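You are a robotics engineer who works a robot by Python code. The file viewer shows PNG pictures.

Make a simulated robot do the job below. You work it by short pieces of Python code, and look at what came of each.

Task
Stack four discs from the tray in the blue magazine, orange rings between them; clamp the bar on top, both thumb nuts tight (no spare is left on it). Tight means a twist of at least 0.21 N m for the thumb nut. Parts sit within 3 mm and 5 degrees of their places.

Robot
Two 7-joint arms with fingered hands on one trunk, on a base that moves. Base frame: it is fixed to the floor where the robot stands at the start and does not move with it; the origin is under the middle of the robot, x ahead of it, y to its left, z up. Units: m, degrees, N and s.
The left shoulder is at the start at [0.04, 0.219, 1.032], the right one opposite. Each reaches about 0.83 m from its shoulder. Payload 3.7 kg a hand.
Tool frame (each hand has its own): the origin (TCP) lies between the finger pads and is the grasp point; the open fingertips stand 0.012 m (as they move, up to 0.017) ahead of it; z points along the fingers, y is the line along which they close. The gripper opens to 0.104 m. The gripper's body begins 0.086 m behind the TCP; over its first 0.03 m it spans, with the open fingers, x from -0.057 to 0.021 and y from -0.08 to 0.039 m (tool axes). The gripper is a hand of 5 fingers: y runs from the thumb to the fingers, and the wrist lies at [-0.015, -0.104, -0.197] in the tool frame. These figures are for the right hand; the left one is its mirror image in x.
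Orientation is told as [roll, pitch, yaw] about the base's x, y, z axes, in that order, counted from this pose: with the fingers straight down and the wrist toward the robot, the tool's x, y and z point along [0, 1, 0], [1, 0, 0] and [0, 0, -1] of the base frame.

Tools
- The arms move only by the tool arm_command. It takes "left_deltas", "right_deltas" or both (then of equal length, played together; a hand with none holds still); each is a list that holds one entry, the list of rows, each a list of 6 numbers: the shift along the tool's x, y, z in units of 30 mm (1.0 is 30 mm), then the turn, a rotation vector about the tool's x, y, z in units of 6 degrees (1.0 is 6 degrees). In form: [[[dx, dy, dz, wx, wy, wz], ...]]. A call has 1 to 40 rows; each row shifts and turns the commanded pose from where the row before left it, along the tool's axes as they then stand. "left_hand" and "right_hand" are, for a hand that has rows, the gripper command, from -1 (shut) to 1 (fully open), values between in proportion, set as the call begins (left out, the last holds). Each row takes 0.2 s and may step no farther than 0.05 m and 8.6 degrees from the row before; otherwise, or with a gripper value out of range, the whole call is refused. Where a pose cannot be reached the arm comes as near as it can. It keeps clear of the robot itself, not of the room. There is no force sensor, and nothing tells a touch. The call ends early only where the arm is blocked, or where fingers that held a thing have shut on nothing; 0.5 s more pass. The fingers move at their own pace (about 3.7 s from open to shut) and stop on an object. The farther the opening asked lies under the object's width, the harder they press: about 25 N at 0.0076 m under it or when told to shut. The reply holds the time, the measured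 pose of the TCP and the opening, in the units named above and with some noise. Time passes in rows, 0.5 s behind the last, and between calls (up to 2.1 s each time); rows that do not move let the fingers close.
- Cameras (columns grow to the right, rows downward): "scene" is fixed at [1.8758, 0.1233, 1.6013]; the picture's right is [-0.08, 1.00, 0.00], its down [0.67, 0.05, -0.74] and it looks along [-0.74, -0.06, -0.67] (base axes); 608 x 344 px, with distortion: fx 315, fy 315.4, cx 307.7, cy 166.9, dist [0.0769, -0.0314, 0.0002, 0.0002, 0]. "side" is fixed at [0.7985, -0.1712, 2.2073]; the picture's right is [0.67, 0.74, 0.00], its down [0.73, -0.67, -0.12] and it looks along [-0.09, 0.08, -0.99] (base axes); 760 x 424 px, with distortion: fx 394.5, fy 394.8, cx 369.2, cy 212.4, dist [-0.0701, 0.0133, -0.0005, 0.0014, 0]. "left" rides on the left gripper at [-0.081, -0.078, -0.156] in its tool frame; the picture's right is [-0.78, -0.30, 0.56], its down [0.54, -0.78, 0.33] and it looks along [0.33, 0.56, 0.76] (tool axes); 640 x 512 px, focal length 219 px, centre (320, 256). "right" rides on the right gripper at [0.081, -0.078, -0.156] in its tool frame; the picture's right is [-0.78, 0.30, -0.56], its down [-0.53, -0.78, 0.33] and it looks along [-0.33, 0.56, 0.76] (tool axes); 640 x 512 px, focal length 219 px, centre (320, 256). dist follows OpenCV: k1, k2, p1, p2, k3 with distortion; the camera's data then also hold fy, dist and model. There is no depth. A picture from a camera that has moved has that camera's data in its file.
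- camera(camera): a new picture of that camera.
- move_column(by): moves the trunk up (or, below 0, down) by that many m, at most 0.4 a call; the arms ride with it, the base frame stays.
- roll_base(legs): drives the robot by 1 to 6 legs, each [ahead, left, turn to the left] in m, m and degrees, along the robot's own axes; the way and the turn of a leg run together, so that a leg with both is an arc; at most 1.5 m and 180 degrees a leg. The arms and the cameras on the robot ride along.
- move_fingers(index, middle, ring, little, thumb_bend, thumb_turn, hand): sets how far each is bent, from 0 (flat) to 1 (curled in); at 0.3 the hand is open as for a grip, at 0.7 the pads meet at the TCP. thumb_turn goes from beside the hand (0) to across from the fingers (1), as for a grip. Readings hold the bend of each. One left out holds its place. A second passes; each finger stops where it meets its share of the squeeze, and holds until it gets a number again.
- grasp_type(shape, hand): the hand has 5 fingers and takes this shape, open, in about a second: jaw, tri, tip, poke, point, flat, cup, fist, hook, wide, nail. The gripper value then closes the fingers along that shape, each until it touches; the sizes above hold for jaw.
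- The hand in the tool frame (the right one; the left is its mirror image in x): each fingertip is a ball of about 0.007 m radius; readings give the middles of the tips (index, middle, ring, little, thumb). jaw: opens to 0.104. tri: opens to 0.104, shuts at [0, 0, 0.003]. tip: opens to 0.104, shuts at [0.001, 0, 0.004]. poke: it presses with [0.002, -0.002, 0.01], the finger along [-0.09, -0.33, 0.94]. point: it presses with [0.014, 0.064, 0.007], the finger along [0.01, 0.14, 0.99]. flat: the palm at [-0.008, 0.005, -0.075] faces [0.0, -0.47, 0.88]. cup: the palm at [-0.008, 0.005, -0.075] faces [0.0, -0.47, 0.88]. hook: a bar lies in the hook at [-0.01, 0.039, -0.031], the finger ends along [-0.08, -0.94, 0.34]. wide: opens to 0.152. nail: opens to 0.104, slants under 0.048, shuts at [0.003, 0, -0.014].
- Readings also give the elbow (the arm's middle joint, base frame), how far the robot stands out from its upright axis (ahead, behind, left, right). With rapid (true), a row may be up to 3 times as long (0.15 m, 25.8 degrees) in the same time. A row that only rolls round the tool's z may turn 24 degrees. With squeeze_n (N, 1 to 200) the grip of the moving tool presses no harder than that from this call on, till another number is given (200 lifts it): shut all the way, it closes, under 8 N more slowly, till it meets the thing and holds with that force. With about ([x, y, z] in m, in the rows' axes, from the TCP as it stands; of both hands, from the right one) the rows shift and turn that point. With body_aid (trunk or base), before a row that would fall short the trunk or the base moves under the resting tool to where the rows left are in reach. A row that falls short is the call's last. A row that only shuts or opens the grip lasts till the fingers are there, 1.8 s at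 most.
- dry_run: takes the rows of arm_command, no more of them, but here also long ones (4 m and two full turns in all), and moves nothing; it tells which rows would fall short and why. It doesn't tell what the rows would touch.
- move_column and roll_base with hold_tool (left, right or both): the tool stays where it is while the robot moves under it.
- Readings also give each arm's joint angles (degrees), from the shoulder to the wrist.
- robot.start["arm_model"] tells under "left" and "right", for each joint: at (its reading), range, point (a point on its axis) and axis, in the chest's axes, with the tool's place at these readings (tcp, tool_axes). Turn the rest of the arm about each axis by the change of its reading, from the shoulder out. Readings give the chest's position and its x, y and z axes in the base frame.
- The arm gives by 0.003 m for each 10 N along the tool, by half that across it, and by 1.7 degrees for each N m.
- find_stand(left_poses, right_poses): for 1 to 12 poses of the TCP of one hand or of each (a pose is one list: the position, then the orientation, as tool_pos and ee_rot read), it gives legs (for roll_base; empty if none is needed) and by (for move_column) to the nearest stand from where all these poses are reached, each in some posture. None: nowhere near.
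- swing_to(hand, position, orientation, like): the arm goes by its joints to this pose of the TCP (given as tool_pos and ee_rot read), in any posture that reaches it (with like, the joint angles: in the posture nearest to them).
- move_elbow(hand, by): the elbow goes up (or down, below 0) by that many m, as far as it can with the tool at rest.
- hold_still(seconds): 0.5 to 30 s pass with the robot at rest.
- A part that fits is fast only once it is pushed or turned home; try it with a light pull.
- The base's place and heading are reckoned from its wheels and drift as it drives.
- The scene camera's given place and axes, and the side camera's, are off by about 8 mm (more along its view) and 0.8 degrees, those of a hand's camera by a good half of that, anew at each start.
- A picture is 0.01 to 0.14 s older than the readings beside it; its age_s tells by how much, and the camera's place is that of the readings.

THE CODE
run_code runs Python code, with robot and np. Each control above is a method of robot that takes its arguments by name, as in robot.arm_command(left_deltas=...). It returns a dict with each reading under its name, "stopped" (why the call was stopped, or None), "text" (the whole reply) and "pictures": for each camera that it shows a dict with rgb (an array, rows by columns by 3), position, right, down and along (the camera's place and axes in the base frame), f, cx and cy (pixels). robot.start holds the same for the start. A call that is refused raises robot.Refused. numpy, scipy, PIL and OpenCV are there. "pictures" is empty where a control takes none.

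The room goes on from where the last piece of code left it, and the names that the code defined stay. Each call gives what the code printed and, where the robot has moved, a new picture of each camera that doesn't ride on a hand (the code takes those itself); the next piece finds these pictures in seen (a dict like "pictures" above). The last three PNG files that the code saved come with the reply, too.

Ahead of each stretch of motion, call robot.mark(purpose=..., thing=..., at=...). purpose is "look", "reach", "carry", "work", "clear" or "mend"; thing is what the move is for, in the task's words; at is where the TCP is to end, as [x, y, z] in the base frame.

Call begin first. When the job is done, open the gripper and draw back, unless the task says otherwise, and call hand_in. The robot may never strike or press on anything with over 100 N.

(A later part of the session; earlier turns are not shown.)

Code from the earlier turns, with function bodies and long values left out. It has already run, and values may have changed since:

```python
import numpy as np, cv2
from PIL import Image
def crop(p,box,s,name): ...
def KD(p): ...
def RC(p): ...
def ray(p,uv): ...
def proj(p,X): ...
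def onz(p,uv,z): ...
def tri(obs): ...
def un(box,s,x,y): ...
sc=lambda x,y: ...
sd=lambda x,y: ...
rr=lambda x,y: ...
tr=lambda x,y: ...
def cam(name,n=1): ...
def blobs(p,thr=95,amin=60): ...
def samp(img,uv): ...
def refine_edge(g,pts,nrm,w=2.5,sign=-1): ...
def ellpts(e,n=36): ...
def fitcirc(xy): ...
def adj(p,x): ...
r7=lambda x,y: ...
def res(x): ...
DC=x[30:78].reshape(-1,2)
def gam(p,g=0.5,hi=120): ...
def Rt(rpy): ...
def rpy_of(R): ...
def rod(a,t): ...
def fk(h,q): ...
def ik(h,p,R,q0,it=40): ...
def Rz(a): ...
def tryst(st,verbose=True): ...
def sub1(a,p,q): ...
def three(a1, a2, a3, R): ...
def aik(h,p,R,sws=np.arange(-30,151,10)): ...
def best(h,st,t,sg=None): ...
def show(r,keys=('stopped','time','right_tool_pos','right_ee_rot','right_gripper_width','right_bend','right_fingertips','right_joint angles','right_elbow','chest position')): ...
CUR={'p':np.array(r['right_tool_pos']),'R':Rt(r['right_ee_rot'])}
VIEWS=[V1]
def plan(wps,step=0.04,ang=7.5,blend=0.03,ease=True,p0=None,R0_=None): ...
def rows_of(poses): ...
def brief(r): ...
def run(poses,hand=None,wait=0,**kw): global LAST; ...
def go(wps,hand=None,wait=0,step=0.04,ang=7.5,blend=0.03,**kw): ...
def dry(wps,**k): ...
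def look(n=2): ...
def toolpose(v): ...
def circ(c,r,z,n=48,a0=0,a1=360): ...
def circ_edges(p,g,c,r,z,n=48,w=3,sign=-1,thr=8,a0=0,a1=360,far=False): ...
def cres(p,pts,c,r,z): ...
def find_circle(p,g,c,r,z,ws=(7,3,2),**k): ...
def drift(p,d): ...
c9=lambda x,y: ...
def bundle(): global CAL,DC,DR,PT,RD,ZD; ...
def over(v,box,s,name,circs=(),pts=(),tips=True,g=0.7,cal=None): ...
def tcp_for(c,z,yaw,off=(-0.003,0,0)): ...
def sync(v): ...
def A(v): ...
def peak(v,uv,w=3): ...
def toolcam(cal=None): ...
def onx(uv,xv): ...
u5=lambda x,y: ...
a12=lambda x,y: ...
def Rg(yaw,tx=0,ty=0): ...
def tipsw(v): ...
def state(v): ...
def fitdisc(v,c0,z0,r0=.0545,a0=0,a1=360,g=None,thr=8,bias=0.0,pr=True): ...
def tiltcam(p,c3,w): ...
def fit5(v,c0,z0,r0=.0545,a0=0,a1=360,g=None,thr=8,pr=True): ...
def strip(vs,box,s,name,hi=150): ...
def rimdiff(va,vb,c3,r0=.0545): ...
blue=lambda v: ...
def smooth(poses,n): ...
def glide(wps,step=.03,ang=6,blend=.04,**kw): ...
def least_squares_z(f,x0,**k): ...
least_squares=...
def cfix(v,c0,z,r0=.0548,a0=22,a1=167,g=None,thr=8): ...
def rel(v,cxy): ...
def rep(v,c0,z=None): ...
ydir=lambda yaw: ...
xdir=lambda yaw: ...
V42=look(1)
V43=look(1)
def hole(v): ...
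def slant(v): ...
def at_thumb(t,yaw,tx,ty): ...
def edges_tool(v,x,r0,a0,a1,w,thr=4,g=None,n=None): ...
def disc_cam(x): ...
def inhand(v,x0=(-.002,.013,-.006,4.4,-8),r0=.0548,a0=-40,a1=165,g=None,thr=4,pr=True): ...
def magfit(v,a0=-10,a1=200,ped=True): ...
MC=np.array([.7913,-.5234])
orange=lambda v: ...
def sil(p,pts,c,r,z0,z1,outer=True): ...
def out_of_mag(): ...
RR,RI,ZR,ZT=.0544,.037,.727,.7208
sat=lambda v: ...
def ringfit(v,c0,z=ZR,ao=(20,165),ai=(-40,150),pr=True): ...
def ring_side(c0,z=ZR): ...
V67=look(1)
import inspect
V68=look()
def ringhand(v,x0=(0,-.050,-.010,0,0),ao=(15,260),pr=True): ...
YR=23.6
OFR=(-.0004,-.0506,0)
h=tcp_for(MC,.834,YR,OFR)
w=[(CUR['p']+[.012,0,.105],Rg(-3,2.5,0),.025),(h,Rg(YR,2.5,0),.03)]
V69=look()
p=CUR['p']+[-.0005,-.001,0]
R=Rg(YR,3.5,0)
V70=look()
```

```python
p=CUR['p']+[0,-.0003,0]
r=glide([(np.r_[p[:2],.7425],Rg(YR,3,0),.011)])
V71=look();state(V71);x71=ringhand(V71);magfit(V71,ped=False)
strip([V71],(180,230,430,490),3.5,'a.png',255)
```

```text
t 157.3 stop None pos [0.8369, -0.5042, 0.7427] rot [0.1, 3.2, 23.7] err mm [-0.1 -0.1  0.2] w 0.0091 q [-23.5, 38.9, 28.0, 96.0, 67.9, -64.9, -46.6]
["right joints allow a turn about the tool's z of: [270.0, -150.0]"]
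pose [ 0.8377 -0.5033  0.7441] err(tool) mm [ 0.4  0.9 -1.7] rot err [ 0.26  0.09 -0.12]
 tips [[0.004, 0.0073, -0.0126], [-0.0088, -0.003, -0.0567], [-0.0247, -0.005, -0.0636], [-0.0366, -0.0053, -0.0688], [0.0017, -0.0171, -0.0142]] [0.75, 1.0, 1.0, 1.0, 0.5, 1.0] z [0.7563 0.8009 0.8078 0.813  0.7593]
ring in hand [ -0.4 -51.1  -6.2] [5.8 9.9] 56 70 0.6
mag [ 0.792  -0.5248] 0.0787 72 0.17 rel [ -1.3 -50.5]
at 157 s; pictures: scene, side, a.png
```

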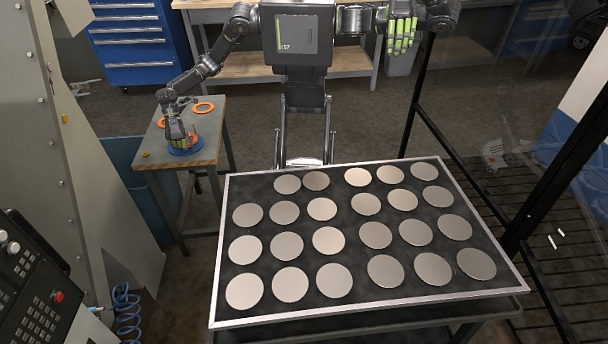

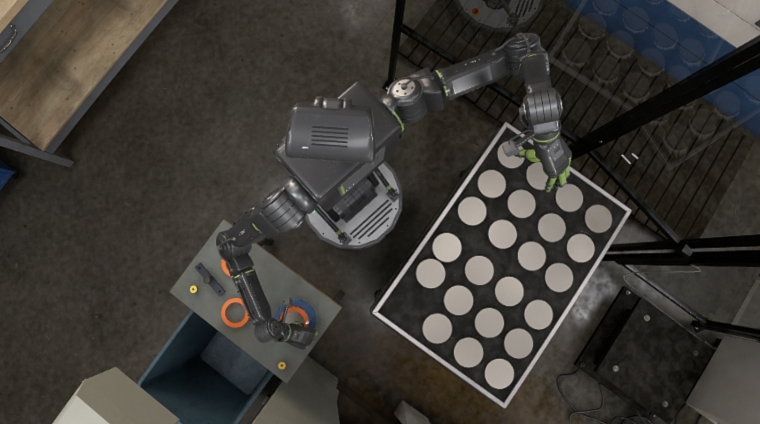

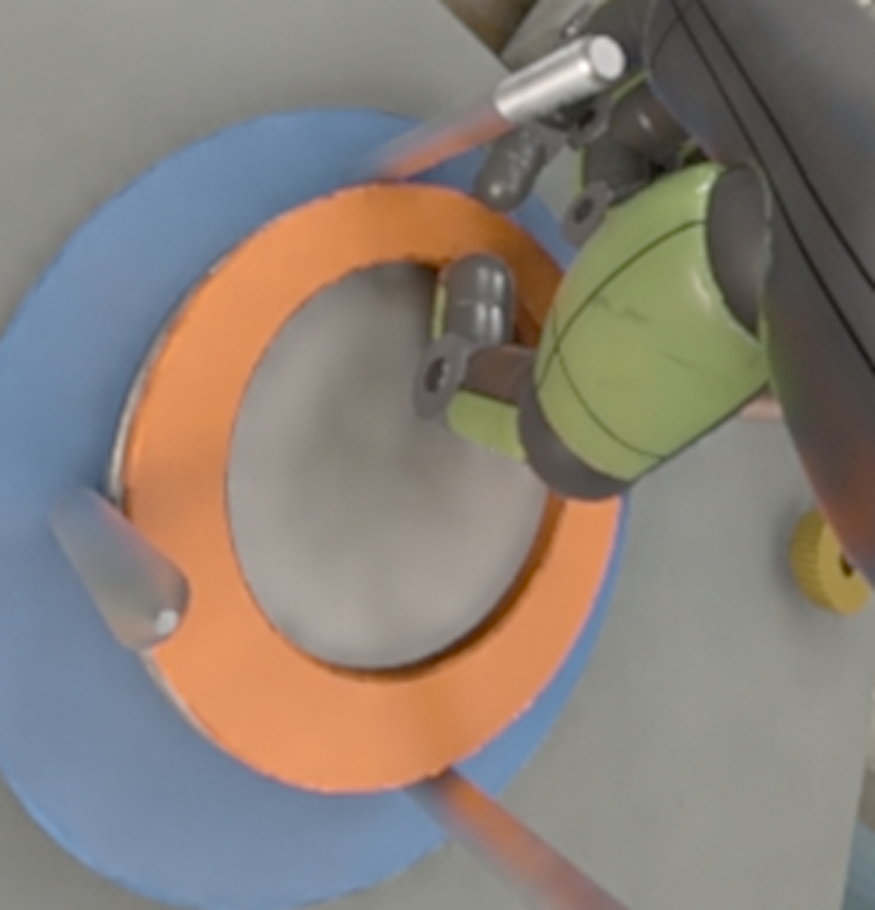

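```python
names={id(v):k for k,v in globals().items() if isinstance(v,dict) and k.startswith('V') and 'rgb' in v}
for v in VIEWS:
    k=names.get(id(v),'?');r=v['rd']
    if 75<r['time']<135:
        t=tipsw(v)
        print(k,r['time'],'cmd',v['cmd'][0] if 'cmd' in v else '', 'act',r['right_tool_pos'],r['right_ee_rot'],'w',r['right_gripper_width'],'\n     ',[list((np.array(x)*1e3).round(1)) for x in r['right_fingertips']].__repr__().replace('np.float64',''),'z',t[:,2])
s=cam('side',3);over(s,(360,170,600,410),4,'a.png',circs=[(DC[k],.0548,ZD) for k in(10,3,7,14,11)],tips=False)
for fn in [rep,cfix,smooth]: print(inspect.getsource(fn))
```

```text
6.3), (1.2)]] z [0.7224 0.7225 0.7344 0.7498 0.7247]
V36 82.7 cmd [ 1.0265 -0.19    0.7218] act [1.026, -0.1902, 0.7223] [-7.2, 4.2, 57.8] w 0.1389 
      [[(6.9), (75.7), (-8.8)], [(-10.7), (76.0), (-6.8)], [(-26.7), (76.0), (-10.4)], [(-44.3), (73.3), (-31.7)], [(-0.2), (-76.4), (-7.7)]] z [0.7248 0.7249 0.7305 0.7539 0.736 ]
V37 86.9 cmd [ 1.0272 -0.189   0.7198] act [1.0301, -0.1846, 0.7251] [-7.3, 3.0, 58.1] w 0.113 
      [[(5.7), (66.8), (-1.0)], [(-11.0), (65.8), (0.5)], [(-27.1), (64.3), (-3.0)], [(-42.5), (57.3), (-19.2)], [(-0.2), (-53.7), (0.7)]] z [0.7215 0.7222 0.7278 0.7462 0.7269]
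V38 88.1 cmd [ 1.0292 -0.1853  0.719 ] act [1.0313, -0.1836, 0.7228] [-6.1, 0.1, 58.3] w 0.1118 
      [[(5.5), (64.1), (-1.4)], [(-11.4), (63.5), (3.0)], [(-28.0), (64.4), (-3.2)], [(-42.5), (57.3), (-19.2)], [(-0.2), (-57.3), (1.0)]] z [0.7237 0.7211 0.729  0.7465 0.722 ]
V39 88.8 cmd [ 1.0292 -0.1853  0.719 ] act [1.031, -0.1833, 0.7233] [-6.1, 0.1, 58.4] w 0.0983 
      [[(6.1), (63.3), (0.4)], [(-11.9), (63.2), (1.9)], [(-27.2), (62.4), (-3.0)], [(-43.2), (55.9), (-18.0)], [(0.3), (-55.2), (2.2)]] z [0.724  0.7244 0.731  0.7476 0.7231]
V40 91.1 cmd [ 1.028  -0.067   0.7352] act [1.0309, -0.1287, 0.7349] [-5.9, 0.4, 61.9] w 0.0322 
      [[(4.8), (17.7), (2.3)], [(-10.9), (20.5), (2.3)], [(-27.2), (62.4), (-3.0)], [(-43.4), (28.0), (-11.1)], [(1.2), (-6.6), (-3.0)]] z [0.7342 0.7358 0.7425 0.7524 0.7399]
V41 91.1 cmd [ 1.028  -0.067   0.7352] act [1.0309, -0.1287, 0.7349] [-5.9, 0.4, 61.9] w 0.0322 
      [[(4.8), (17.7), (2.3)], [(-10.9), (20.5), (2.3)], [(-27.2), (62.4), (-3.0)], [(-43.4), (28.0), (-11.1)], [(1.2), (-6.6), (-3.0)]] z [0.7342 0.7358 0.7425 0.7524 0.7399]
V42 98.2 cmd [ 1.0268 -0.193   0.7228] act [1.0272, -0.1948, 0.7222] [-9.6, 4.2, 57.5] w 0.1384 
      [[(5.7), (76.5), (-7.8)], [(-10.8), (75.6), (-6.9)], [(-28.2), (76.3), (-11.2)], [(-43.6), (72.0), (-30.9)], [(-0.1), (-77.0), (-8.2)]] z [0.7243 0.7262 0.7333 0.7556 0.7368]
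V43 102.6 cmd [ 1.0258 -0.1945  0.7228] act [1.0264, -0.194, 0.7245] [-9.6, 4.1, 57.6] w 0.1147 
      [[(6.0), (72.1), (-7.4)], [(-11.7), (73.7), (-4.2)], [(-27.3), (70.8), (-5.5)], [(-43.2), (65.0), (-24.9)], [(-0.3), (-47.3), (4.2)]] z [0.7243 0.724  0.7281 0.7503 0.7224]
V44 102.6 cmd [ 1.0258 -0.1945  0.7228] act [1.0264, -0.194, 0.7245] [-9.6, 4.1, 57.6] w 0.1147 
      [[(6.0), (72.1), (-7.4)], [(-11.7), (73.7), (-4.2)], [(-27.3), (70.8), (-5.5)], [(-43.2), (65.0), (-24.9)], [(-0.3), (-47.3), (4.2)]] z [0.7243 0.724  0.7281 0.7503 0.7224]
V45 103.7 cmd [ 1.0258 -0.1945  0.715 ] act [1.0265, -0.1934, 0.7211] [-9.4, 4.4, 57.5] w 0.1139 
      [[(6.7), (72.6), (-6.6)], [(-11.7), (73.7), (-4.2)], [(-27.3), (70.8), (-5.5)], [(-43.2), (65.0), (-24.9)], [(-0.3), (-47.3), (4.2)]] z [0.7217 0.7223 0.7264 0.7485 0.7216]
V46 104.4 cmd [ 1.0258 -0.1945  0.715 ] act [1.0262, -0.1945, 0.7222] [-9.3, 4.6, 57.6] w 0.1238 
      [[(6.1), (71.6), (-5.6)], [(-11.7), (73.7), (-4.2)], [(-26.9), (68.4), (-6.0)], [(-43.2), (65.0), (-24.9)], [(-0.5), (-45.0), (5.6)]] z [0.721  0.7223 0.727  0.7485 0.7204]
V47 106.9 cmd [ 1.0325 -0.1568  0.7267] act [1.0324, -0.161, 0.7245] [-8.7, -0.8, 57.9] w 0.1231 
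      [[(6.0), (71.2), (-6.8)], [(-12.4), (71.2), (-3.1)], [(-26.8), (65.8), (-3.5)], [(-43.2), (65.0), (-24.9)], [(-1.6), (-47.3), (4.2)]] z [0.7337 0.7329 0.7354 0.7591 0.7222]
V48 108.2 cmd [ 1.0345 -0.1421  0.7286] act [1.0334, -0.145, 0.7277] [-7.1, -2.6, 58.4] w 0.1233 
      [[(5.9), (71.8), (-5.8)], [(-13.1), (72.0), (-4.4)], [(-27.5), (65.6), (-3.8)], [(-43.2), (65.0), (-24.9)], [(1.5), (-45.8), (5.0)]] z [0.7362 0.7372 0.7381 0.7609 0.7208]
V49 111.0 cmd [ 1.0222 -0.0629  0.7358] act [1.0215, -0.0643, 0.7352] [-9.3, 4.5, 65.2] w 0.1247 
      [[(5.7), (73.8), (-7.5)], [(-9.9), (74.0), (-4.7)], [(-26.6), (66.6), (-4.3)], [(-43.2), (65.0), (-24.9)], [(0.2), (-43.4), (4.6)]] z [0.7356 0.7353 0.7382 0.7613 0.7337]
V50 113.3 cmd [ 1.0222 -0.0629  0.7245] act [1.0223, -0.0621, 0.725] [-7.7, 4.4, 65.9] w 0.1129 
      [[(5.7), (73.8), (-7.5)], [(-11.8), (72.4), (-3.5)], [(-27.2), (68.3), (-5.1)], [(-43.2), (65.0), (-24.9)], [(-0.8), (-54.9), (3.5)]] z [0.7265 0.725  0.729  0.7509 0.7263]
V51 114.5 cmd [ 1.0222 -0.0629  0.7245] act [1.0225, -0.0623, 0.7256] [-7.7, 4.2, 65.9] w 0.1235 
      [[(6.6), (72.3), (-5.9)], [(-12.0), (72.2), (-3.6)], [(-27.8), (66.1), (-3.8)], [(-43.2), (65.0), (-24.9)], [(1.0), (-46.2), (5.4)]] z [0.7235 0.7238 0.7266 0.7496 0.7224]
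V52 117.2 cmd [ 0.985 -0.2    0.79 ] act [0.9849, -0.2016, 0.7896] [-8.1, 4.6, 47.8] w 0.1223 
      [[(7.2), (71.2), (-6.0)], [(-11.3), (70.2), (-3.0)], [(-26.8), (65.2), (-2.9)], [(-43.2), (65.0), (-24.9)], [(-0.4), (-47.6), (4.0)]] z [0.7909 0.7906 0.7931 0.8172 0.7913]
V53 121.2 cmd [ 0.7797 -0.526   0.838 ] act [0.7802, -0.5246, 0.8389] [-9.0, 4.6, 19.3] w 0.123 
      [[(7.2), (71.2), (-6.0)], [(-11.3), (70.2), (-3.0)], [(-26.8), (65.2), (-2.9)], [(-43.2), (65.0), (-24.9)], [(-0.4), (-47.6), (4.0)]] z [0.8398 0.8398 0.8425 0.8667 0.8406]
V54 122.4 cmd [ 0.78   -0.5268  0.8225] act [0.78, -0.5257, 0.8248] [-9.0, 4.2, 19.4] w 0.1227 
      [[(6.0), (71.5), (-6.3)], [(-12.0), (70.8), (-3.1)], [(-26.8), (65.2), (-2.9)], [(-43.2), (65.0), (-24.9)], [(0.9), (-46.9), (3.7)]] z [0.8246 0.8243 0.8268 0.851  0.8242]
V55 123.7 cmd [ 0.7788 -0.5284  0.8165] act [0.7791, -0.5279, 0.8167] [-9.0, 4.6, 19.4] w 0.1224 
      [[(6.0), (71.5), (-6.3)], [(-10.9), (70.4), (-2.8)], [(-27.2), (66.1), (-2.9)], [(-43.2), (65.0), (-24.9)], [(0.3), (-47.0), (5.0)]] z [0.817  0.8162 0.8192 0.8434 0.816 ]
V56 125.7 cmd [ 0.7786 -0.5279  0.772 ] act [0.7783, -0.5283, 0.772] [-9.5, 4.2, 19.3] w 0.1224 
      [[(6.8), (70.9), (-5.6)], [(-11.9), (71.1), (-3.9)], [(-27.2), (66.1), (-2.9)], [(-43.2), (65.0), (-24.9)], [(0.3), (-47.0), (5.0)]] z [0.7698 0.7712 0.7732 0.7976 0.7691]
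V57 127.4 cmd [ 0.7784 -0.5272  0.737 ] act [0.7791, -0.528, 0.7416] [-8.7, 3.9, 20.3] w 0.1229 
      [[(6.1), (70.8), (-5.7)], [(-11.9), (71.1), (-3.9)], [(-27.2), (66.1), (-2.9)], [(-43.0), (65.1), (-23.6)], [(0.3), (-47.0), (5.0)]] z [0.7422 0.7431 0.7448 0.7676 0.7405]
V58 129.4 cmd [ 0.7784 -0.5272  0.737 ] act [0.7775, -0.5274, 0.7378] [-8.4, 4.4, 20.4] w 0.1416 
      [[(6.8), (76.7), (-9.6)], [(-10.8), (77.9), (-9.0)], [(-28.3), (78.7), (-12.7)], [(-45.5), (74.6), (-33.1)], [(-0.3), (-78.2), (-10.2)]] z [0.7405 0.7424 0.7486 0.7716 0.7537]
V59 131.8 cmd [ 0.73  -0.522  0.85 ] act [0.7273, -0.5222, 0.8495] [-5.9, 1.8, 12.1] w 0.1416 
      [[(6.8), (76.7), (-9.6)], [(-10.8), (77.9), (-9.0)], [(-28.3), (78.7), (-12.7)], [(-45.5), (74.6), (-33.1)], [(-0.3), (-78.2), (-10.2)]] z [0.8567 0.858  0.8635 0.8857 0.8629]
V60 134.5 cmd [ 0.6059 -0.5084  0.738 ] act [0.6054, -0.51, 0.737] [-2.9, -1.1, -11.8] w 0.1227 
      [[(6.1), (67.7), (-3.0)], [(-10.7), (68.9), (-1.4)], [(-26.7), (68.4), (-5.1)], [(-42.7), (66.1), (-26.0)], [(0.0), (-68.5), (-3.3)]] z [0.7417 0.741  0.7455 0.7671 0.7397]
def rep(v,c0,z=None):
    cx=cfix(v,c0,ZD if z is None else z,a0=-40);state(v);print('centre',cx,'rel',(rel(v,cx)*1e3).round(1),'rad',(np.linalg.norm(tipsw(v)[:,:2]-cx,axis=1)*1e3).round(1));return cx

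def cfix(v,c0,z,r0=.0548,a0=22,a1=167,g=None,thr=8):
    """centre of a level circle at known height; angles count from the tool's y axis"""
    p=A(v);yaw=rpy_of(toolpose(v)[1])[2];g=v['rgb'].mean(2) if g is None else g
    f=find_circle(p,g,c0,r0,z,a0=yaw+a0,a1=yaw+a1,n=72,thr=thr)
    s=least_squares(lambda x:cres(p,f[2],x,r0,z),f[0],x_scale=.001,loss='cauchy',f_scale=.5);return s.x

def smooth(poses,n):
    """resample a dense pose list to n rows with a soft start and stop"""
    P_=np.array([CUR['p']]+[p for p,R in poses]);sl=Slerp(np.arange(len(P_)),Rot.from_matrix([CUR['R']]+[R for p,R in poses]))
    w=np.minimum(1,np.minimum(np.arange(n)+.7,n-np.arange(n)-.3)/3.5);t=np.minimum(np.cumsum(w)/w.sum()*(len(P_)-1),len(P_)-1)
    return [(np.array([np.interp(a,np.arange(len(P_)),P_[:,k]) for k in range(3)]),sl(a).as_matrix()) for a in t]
at 157 s; pictures: a.png
```

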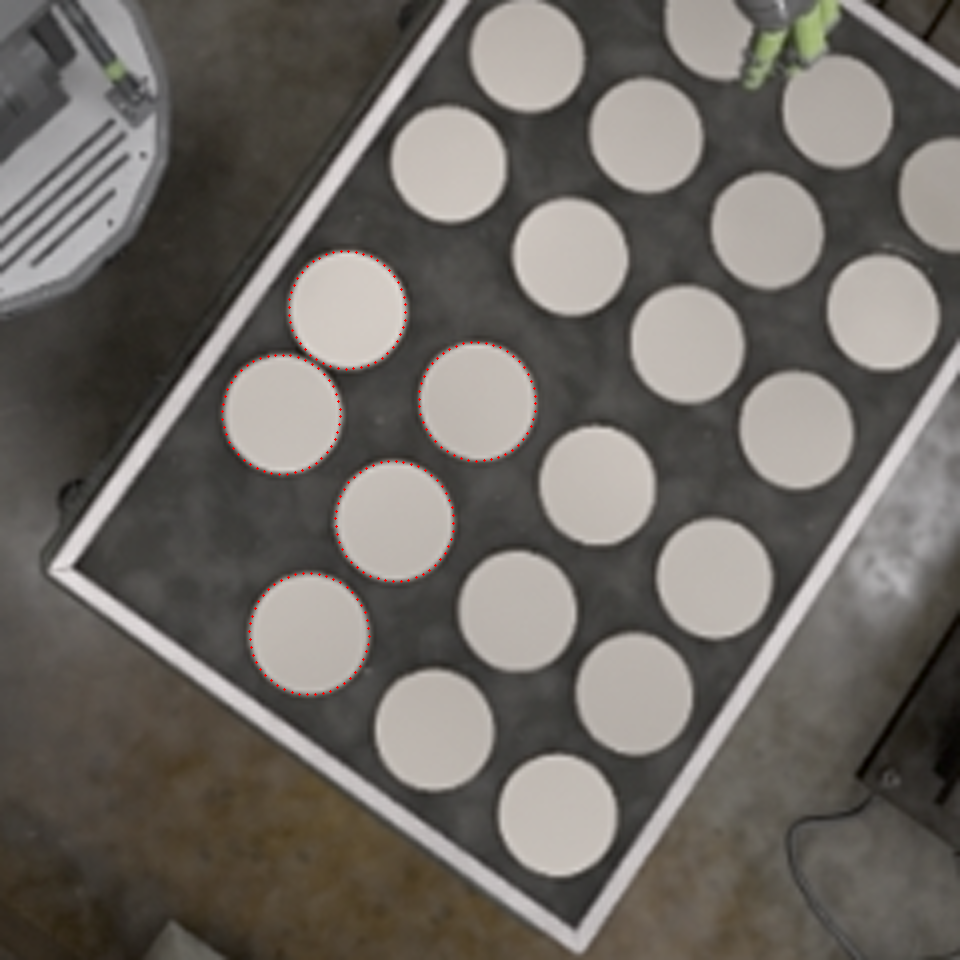

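```python
OFD=(-.001,.0143,0)
up=(CUR['p']+[0,0,.095],Rg(YR,3,0))
for k in(7,11,3,10,14):
    g=tcp_for(DC[k],.715,58,OFD)
    print(k,g);dry([up,(g+[0,0,.08],Rg(58,4.2,-9.5)),(g,Rg(58,5.2,-9))],step=.05,ang=8)
```

```text
7 [ 1.1349 -0.0406  0.715 ]
every row is in reach
right fingertips at the last pose, as now bent (base frame): [[1.133, -0.027, 0.727], [1.135, -0.037, 0.774], [1.146, -0.045, 0.783], [1.156, -0.052, 0.79], [1.121, -0.05, 0.731]]
11 [1.1081 0.0921 0.715 ]
right hand would fall short: row 18 (row 18: the arm would meet the robot's body; short by 0.019 m and 0.0 degrees; the last pose is in reach with the trunk moved by -0.05 m; with body_aid the robot looks for a place from which the rows are in reach)
right fingertips at the last pose, as now bent (base frame): [[1.107, 0.105, 0.728], [1.108, 0.096, 0.774], [1.12, 0.087, 0.783], [1.129, 0.081, 0.79], [1.094, 0.082, 0.731]]
3 [ 1.1557 -0.1687  0.715 ]
every row is in reach
right fingertips at the last pose, as now bent (base frame): [[1.155, -0.156, 0.727], [1.156, -0.165, 0.774], [1.168, -0.174, 0.783], [1.177, -0.18, 0.79], [1.143, -0.179, 0.731]]
10 [ 0.9926 -0.0508  0.715 ]
every row is in reach
right fingertips at the last pose, as now bent (base frame): [[0.991, -0.038, 0.727], [0.993, -0.047, 0.774], [1.004, -0.056, 0.783], [1.014, -0.062, 0.79], [0.979, -0.061, 0.731]]
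14 [0.9642 0.061  0.715 ]
every row is in reach
right fingertips at the last pose, as now bent (base frame): [[0.962, 0.074, 0.728], [0.964, 0.065, 0.774], [0.975, 0.056, 0.784], [0.985, 0.05, 0.791], [0.95, 0.051, 0.732]]
at 157 s; pictures: scene, side
```

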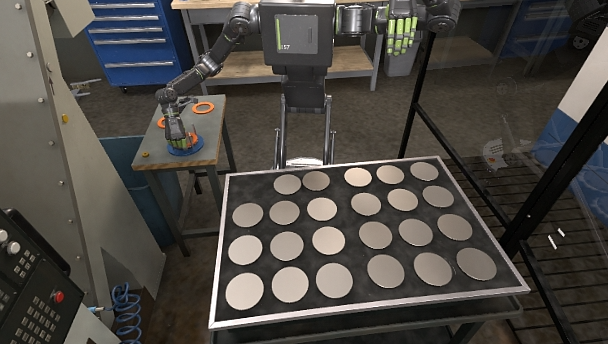

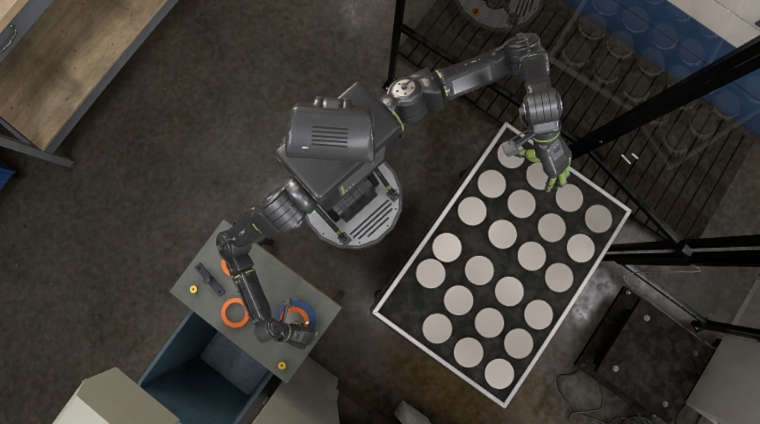

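```python
g=tcp_for(DC[3],.715,58,OFD);g2=tcp_for(DC[7]-.031*xdir(60)[:2],.7245,60,OFD)
dry([up,(g+[0,0,.08],Rg(58,4.2,-9.5)),(g,Rg(58,5.2,-9)),(g2+[0,0,.012],Rg(60,4.3,-9.2)),(g2,Rg(60,4.6,-7.5)),(g2+[-.01,-.01,.04],Rg(58,4.6,-7.5))],step=.05,ang=8)
robot.mark(purpose='clear',thing='orange ring',at=[0.837,-0.504,0.84])
r=run([(CUR['p']+[0,0,-.001],Rg(YR,2.5,0))],hand=2*.03/.104-1,wait=2)
V72=look();state(V72)
strip([V71,V72],(180,230,430,490),3,'a.png',255)
```

```text
every row is in reach
right fingertips at the last pose, as now bent (base frame): [[1.151, -0.054, 0.777], [1.153, -0.064, 0.823], [1.165, -0.073, 0.832], [1.175, -0.079, 0.839], [1.139, -0.077, 0.78]]
t 158.4 stop None pos [0.8371, -0.5034, 0.7417] rot [-0.1, 2.7, 23.5] err mm [0.1 0.7 0.2] w 0.0305 q [-23.6, 38.6, 28.1, 95.8, 68.2, -64.5, -47.2]
["right joints allow a turn about the tool's z of: [270.0, -150.0]"]
pose [ 0.8377 -0.5034  0.7421] err(tool) mm [ 0.3  0.9 -0.7] rot err [ 0.19 -0.07 -0.07]
 tips [[0.0023, 0.0224, -0.0142], [-0.009, -0.003, -0.0498], [-0.0249, -0.0063, -0.0592], [-0.0351, -0.0074, -0.0649], [0.0021, -0.0232, -0.0153]] [0.7, 0.95, 0.97, 0.98, 0.5, 1.0] z [0.7552 0.792  0.8016 0.8073 0.7585]
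at 158 s; pictures: scene, side, a.png
```

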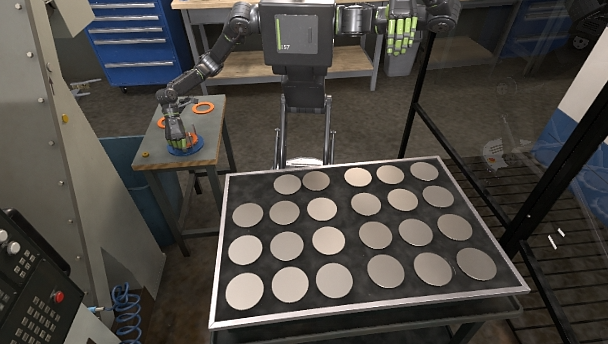

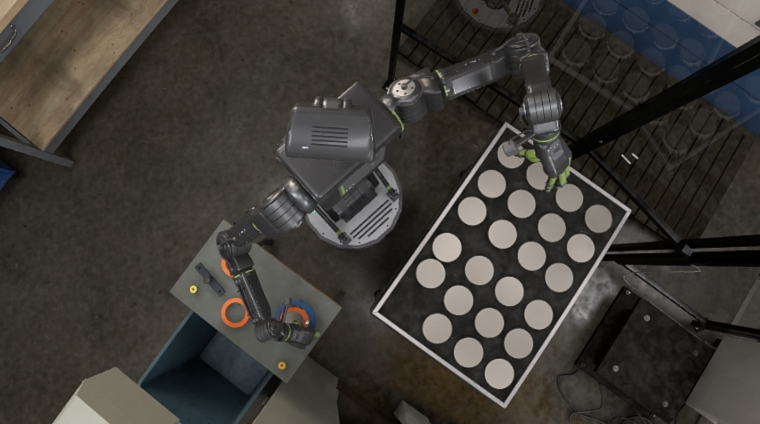

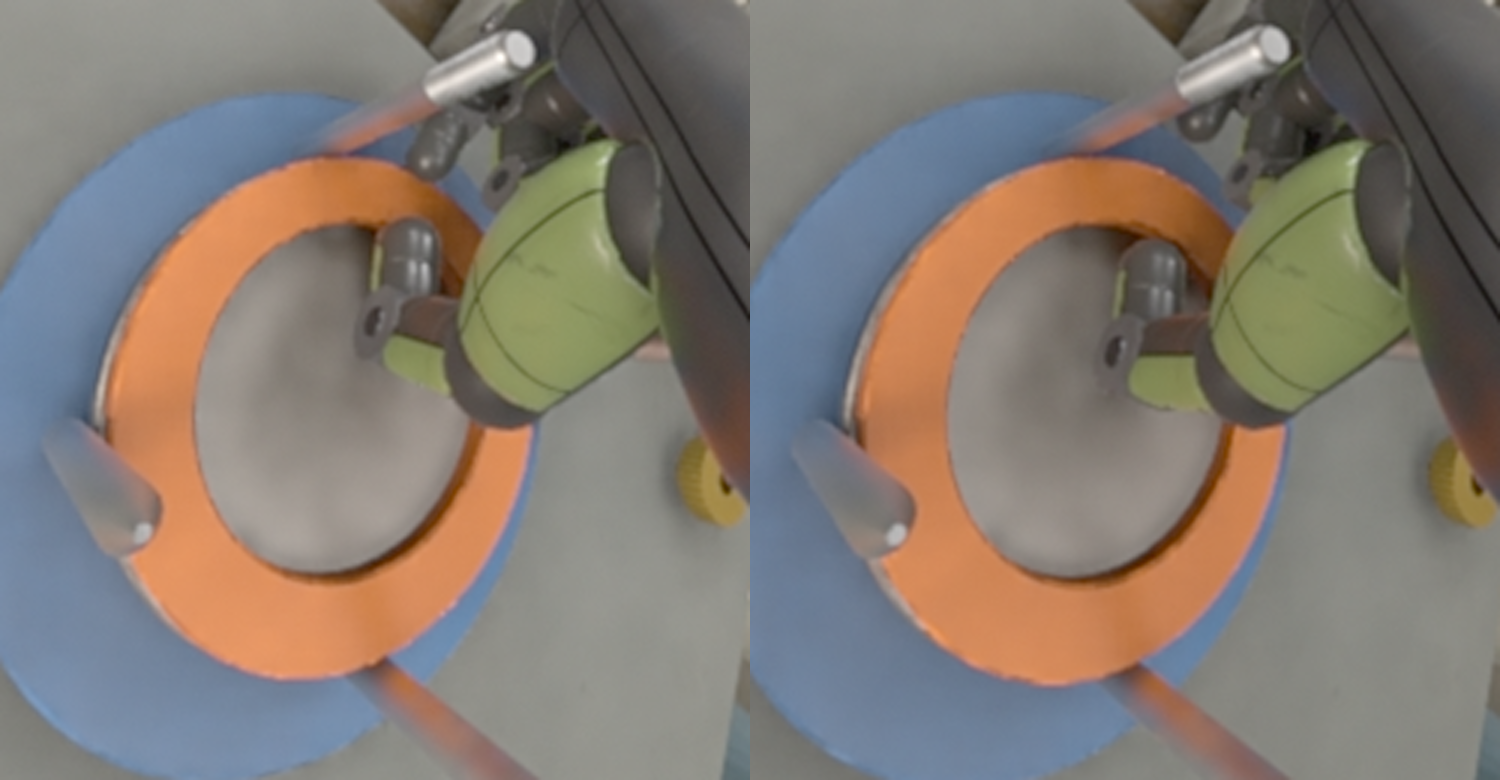

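```python
g=tcp_for(DC[3],.7228,58,OFD)
robot.mark(purpose='reach',thing='disc',at=list(map(float,g)))
r=glide([(np.r_[CUR['p'][:2],.86],Rg(YR,2.5,0),.03),(np.array([1.02,-.33,.85]),Rg(44,3.5,-5),.045),(np.r_[g[:2],.755],Rg(58,4.2,-9.5),.04)],blend=.04)
r=robot.grasp_type(shape='wide',hand='right');LAST=r;brief(r)
V73=look();c=rep(V73,DC[3])
over(V73,(160,150,460,450),3,'a.png',circs=[(c,.0548,ZD)])
s=cam('side',2);crop(s,(260,290,330,355),10,'b.png')
```

```text
t 163.1 stop None pos [1.1545, -0.1664, 0.7539] rot [-9.3, 4.3, 57.9] err mm [-1.2  2.3 -1.1] w 0.0299 q [47.6, 10.4, -31.4, 46.1, 48.6, -58.4, -53.2]
["right joints allow a turn about the tool's z of: [120.0, -20.0]"]
t 164.0 stop None pos [1.1546, -0.1669, 0.754] rot [-9.3, 4.3, 57.9] err mm [-1.1  1.8 -1. ] w 0.1479 q [47.5, 10.5, -31.3, 46.2, 48.7, -58.4, -53.3]
pose [ 1.1556 -0.1671  0.7545] err(tool) mm [0.9 1.3 0.3] rot err [ 0.15  0.18 -0.07]
 tips [[0.0058, 0.081, -0.0137], [-0.011, 0.0809, -0.012], [-0.0292, 0.0792, -0.0136], [-0.0478, 0.0679, -0.0274], [-0.0012, -0.0821, -0.0134]] [0.15, 0.17, 0.16, 0.15, 0.0, 1.0] z [0.7609 0.7619 0.7666 0.784  0.7741]
centre [ 1.1647 -0.1577] rel [-2.6 12.8] rad [69.7 69.2 71.7 70.1 93.7]
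at 164 s; pictures: scene, side, a.png, b.png
```

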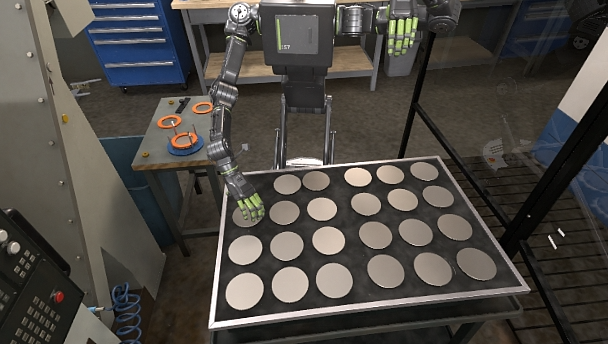

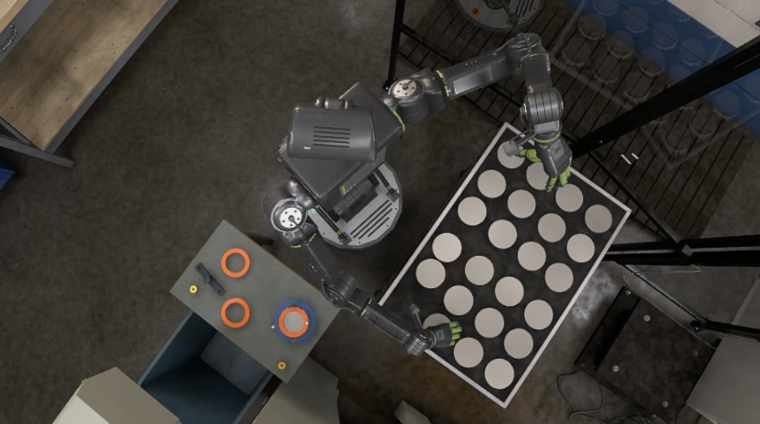

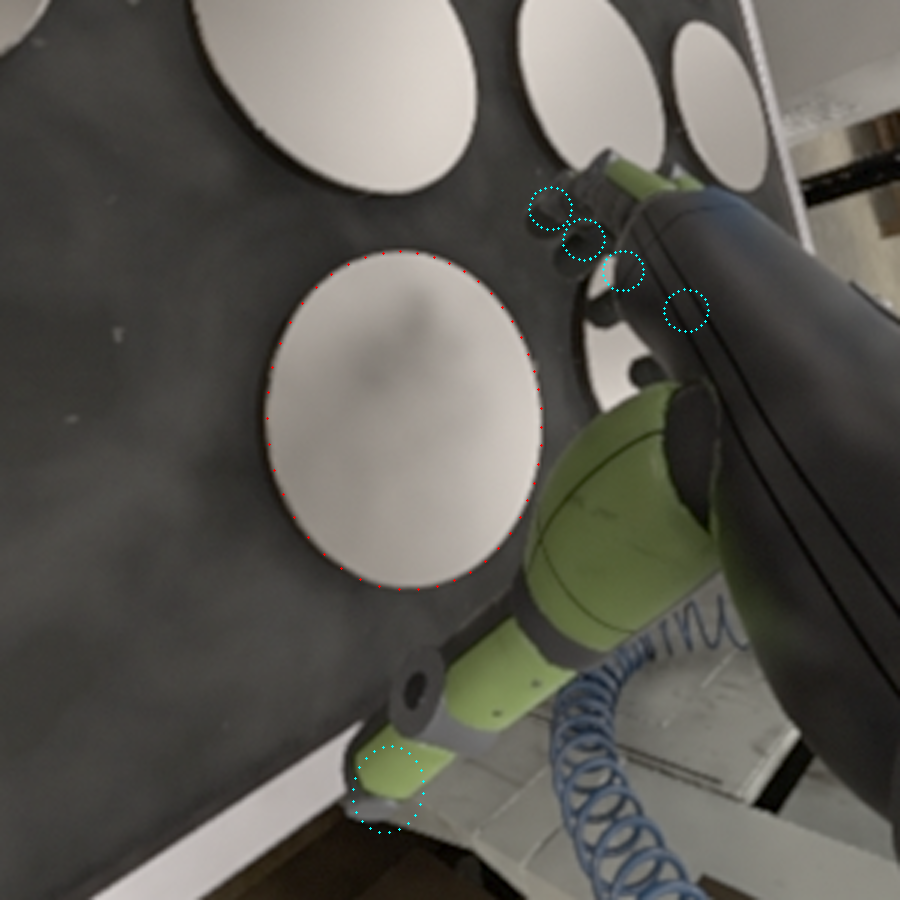

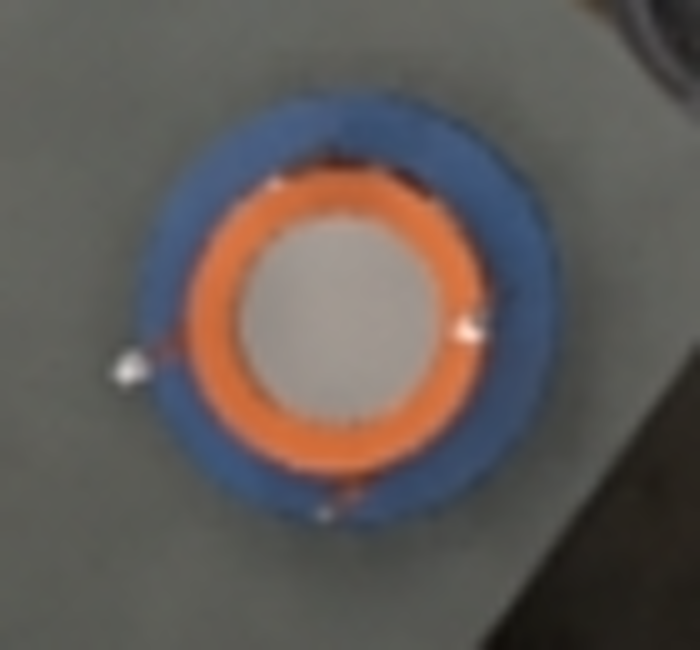

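```python
rep(V42,(1.035,-.183))
g=tcp_for(c,.7228,58,OFD)-np.r_[-.0003,.001,0]
print(g)
r=run([(np.r_[g[:2],z],Rg(58,4.2,-9.5)) for z in(.749,.739,.730,.7245,.7228)],hand=.81,squeeze_n=8)
V74=look();c=rep(V74,c)
strip([V42,V74],(190,200,450,470),3,'a.png',200)
```

```text
pose [ 1.0265 -0.193   0.7231] err(tool) mm [101.1 -87.2  21.7] rot err [-0.01 -0.1   0.06]
 tips [[0.0057, 0.0765, -0.0078], [-0.0108, 0.0756, -0.0069], [-0.0282, 0.0763, -0.0112], [-0.0436, 0.072, -0.0309], [-0.0001, -0.077, -0.0082]] [0.2, 0.21, 0.19, 0.09, 0.0, 1.0] z [0.7243 0.7262 0.7333 0.7556 0.7368]
centre [ 1.0343 -0.1831] rel [-1.3 12.5] rad [64.8 64.1 69.3 72.  88.7]
[ 1.1566 -0.1703  0.7228]
t 165.5 stop None pos [1.1569, -0.1683, 0.7232] rot [-9.3, 4.2, 57.9] err mm [0.3 2.  0.4] w 0.1378 q [48.2, 8.1, -30.7, 37.5, 50.3, -53.3, -59.1]
["right joints allow a turn about the tool's z of: [110.0, -10.0]"]
pose [ 1.1567 -0.1684  0.7229] err(tool) mm [ 0.8  1.6 -0.4] rot err [ 0.01  0.11 -0.22]
 tips [[0.0059, 0.0742, -0.008], [-0.011, 0.0765, -0.0075], [-0.0281, 0.0737, -0.0083], [-0.0423, 0.0685, -0.0287], [0.0004, -0.0756, -0.0073]] [0.21, 0.2, 0.2, 0.14, 0.0, 1.0] z [0.7244 0.7265 0.7302 0.753  0.7356]
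centre [ 1.1646 -0.1582] rel [-1.3 12.8] rad [62.2 64.7 66.5 68.2 87.8]
at 165 s; pictures: scene, side, a.png
```

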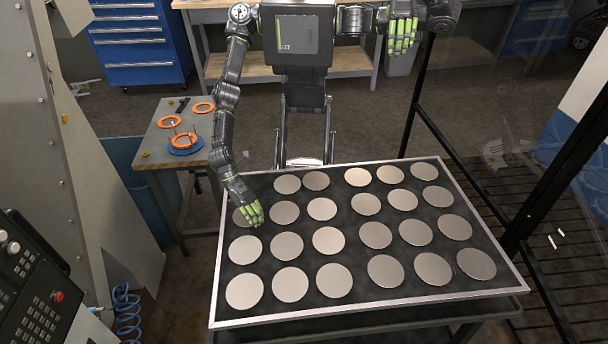

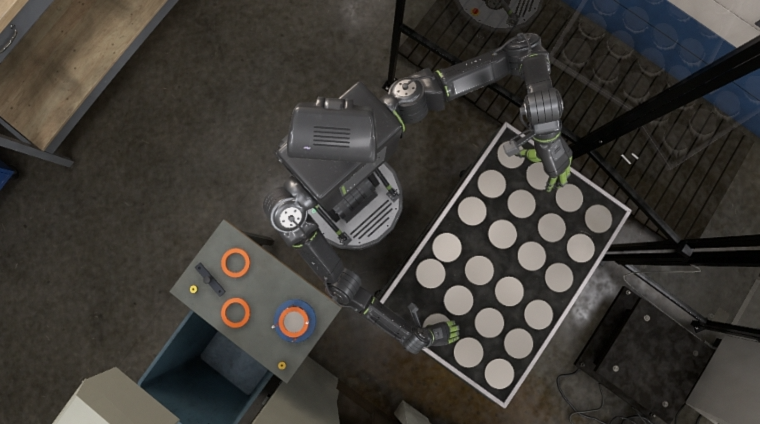

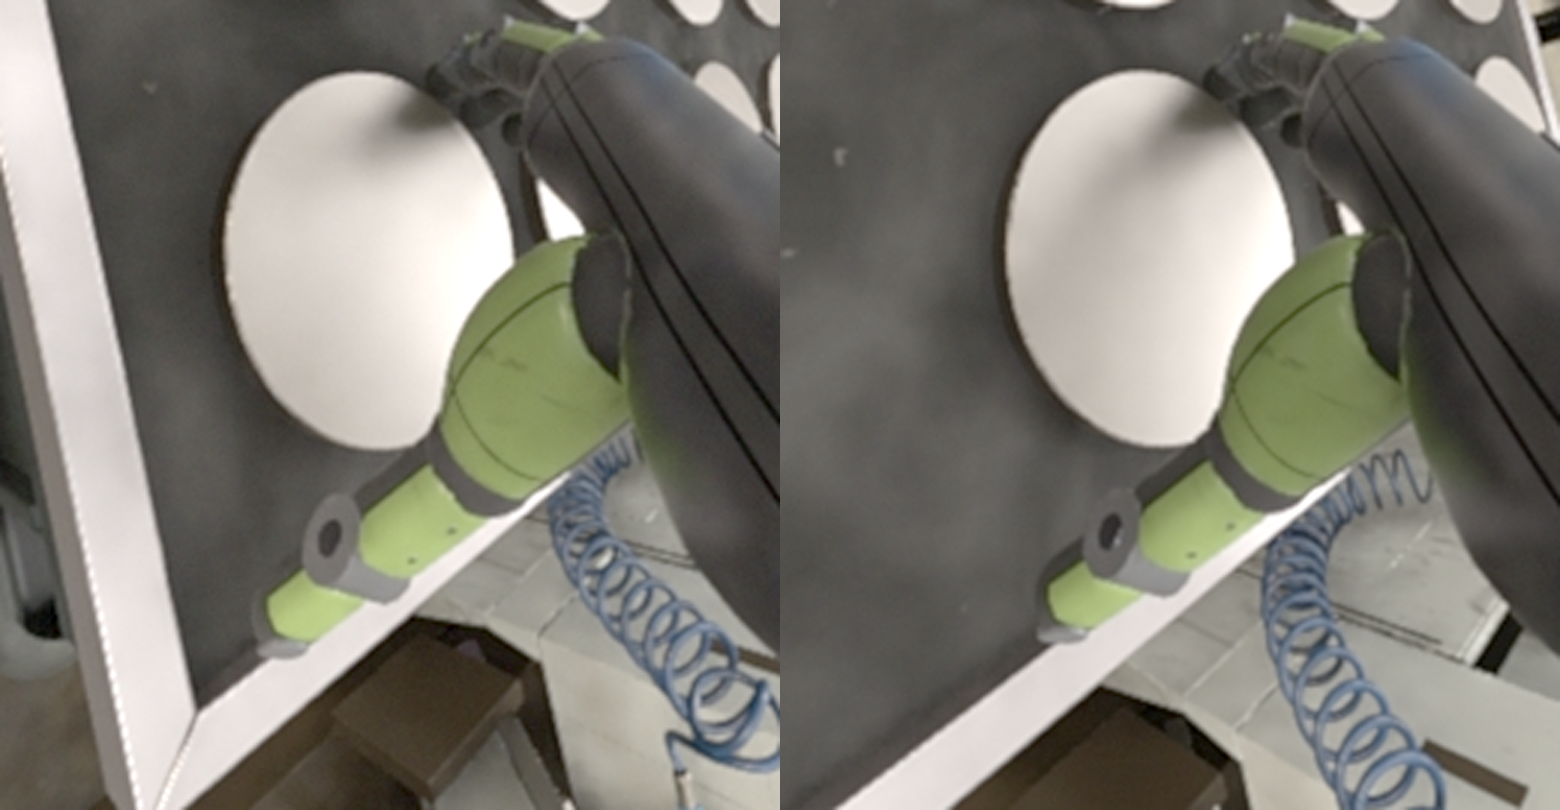

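```python
r=run([(CUR['p']-.0013*ydir(58),CUR['R'])],hand=-1,wait=1,squeeze_n=8)
V75=look();c=rep(V75,c)
strip([V43,V75],(190,200,450,470),3,'a.png',200)
```

```text
t 166.4 stop None pos [1.1553, -0.1692, 0.722] rot [-9.3, 4.0, 57.7] err mm [-0.6  2.2 -0.8] w 0.1319 q [47.9, 8.4, -30.6, 38.0, 50.3, -53.4, -59.1]
["right joints allow a turn about the tool's z of: [110.0, -10.0]"]
pose [ 1.1568 -0.1695  0.723 ] err(tool) mm [ 0.2  2.  -0.4] rot err [-0.13  0.13 -0.21]
 tips [[0.0058, 0.0747, -0.007], [-0.0111, 0.0752, -0.0062], [-0.0279, 0.0677, -0.0042], [-0.043, 0.0553, -0.0176], [-0.001, -0.0678, -0.0026]] [0.2, 0.21, 0.25, 0.32, 0.02, 1.0] z [0.7236 0.7255 0.7268 0.7434 0.7306]
centre [ 1.1652 -0.1579] rel [-1.  14.3] rad [61.1 61.9 59.7 57.5 81.7]
at 167 s; pictures: scene, side, a.png
```

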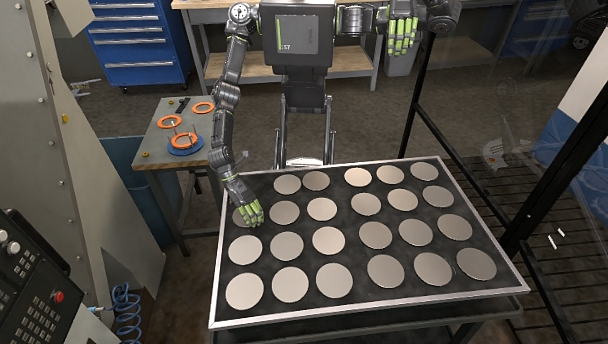

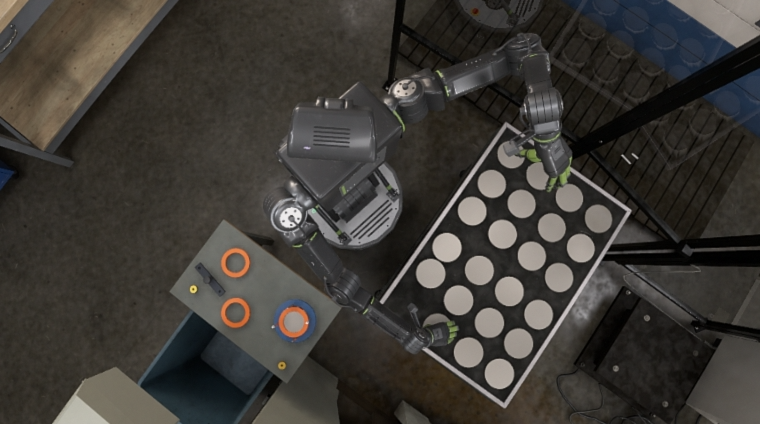

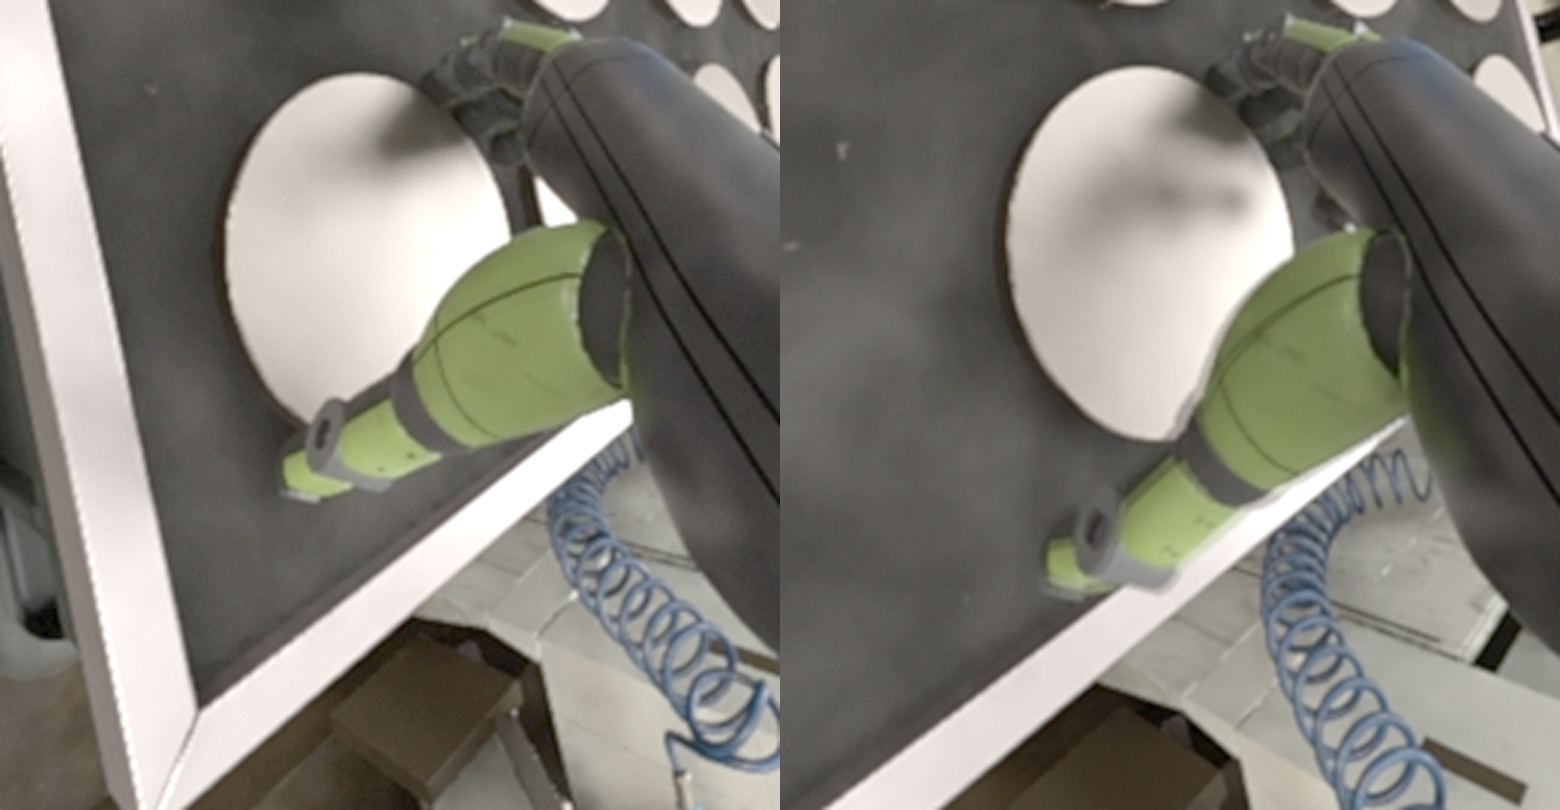

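```python
r=run([],hand=-1,wait=4,squeeze_n=8)
V76=look();c=rep(V76,c)
strip([V43,V76],(190,200,450,470),3,'a.png',200)
```

```text
t 170.1 stop None pos [1.1569, -0.1679, 0.723] rot [-9.3, 4.0, 57.7] err mm [1.  3.5 0.2] w 0.1294 q [48.0, 8.3, -30.6, 37.9, 50.3, -53.4, -59.0]
["right joints allow a turn about the tool's z of: [110.0, -10.0]"]
pose [ 1.1561 -0.1681  0.7239] err(tool) mm [ 1.3  2.8 -1.5] rot err [-0.05  0.2  -0.1 ]
 tips [[0.0058, 0.0727, -0.0068], [-0.0106, 0.0729, -0.005], [-0.0275, 0.0695, -0.0061], [-0.044, 0.0662, -0.0262], [0.0002, -0.0554, -0.0001]] [0.22, 0.22, 0.23, 0.18, 0.1, 1.0] z [0.7244 0.7252 0.7293 0.752  0.7279]
centre [ 1.1642 -0.1581] rel [-1.5 12.7] rad [60.7 61.  62.4 67.2 68. ]
at 171 s; pictures: scene, side, a.png
```

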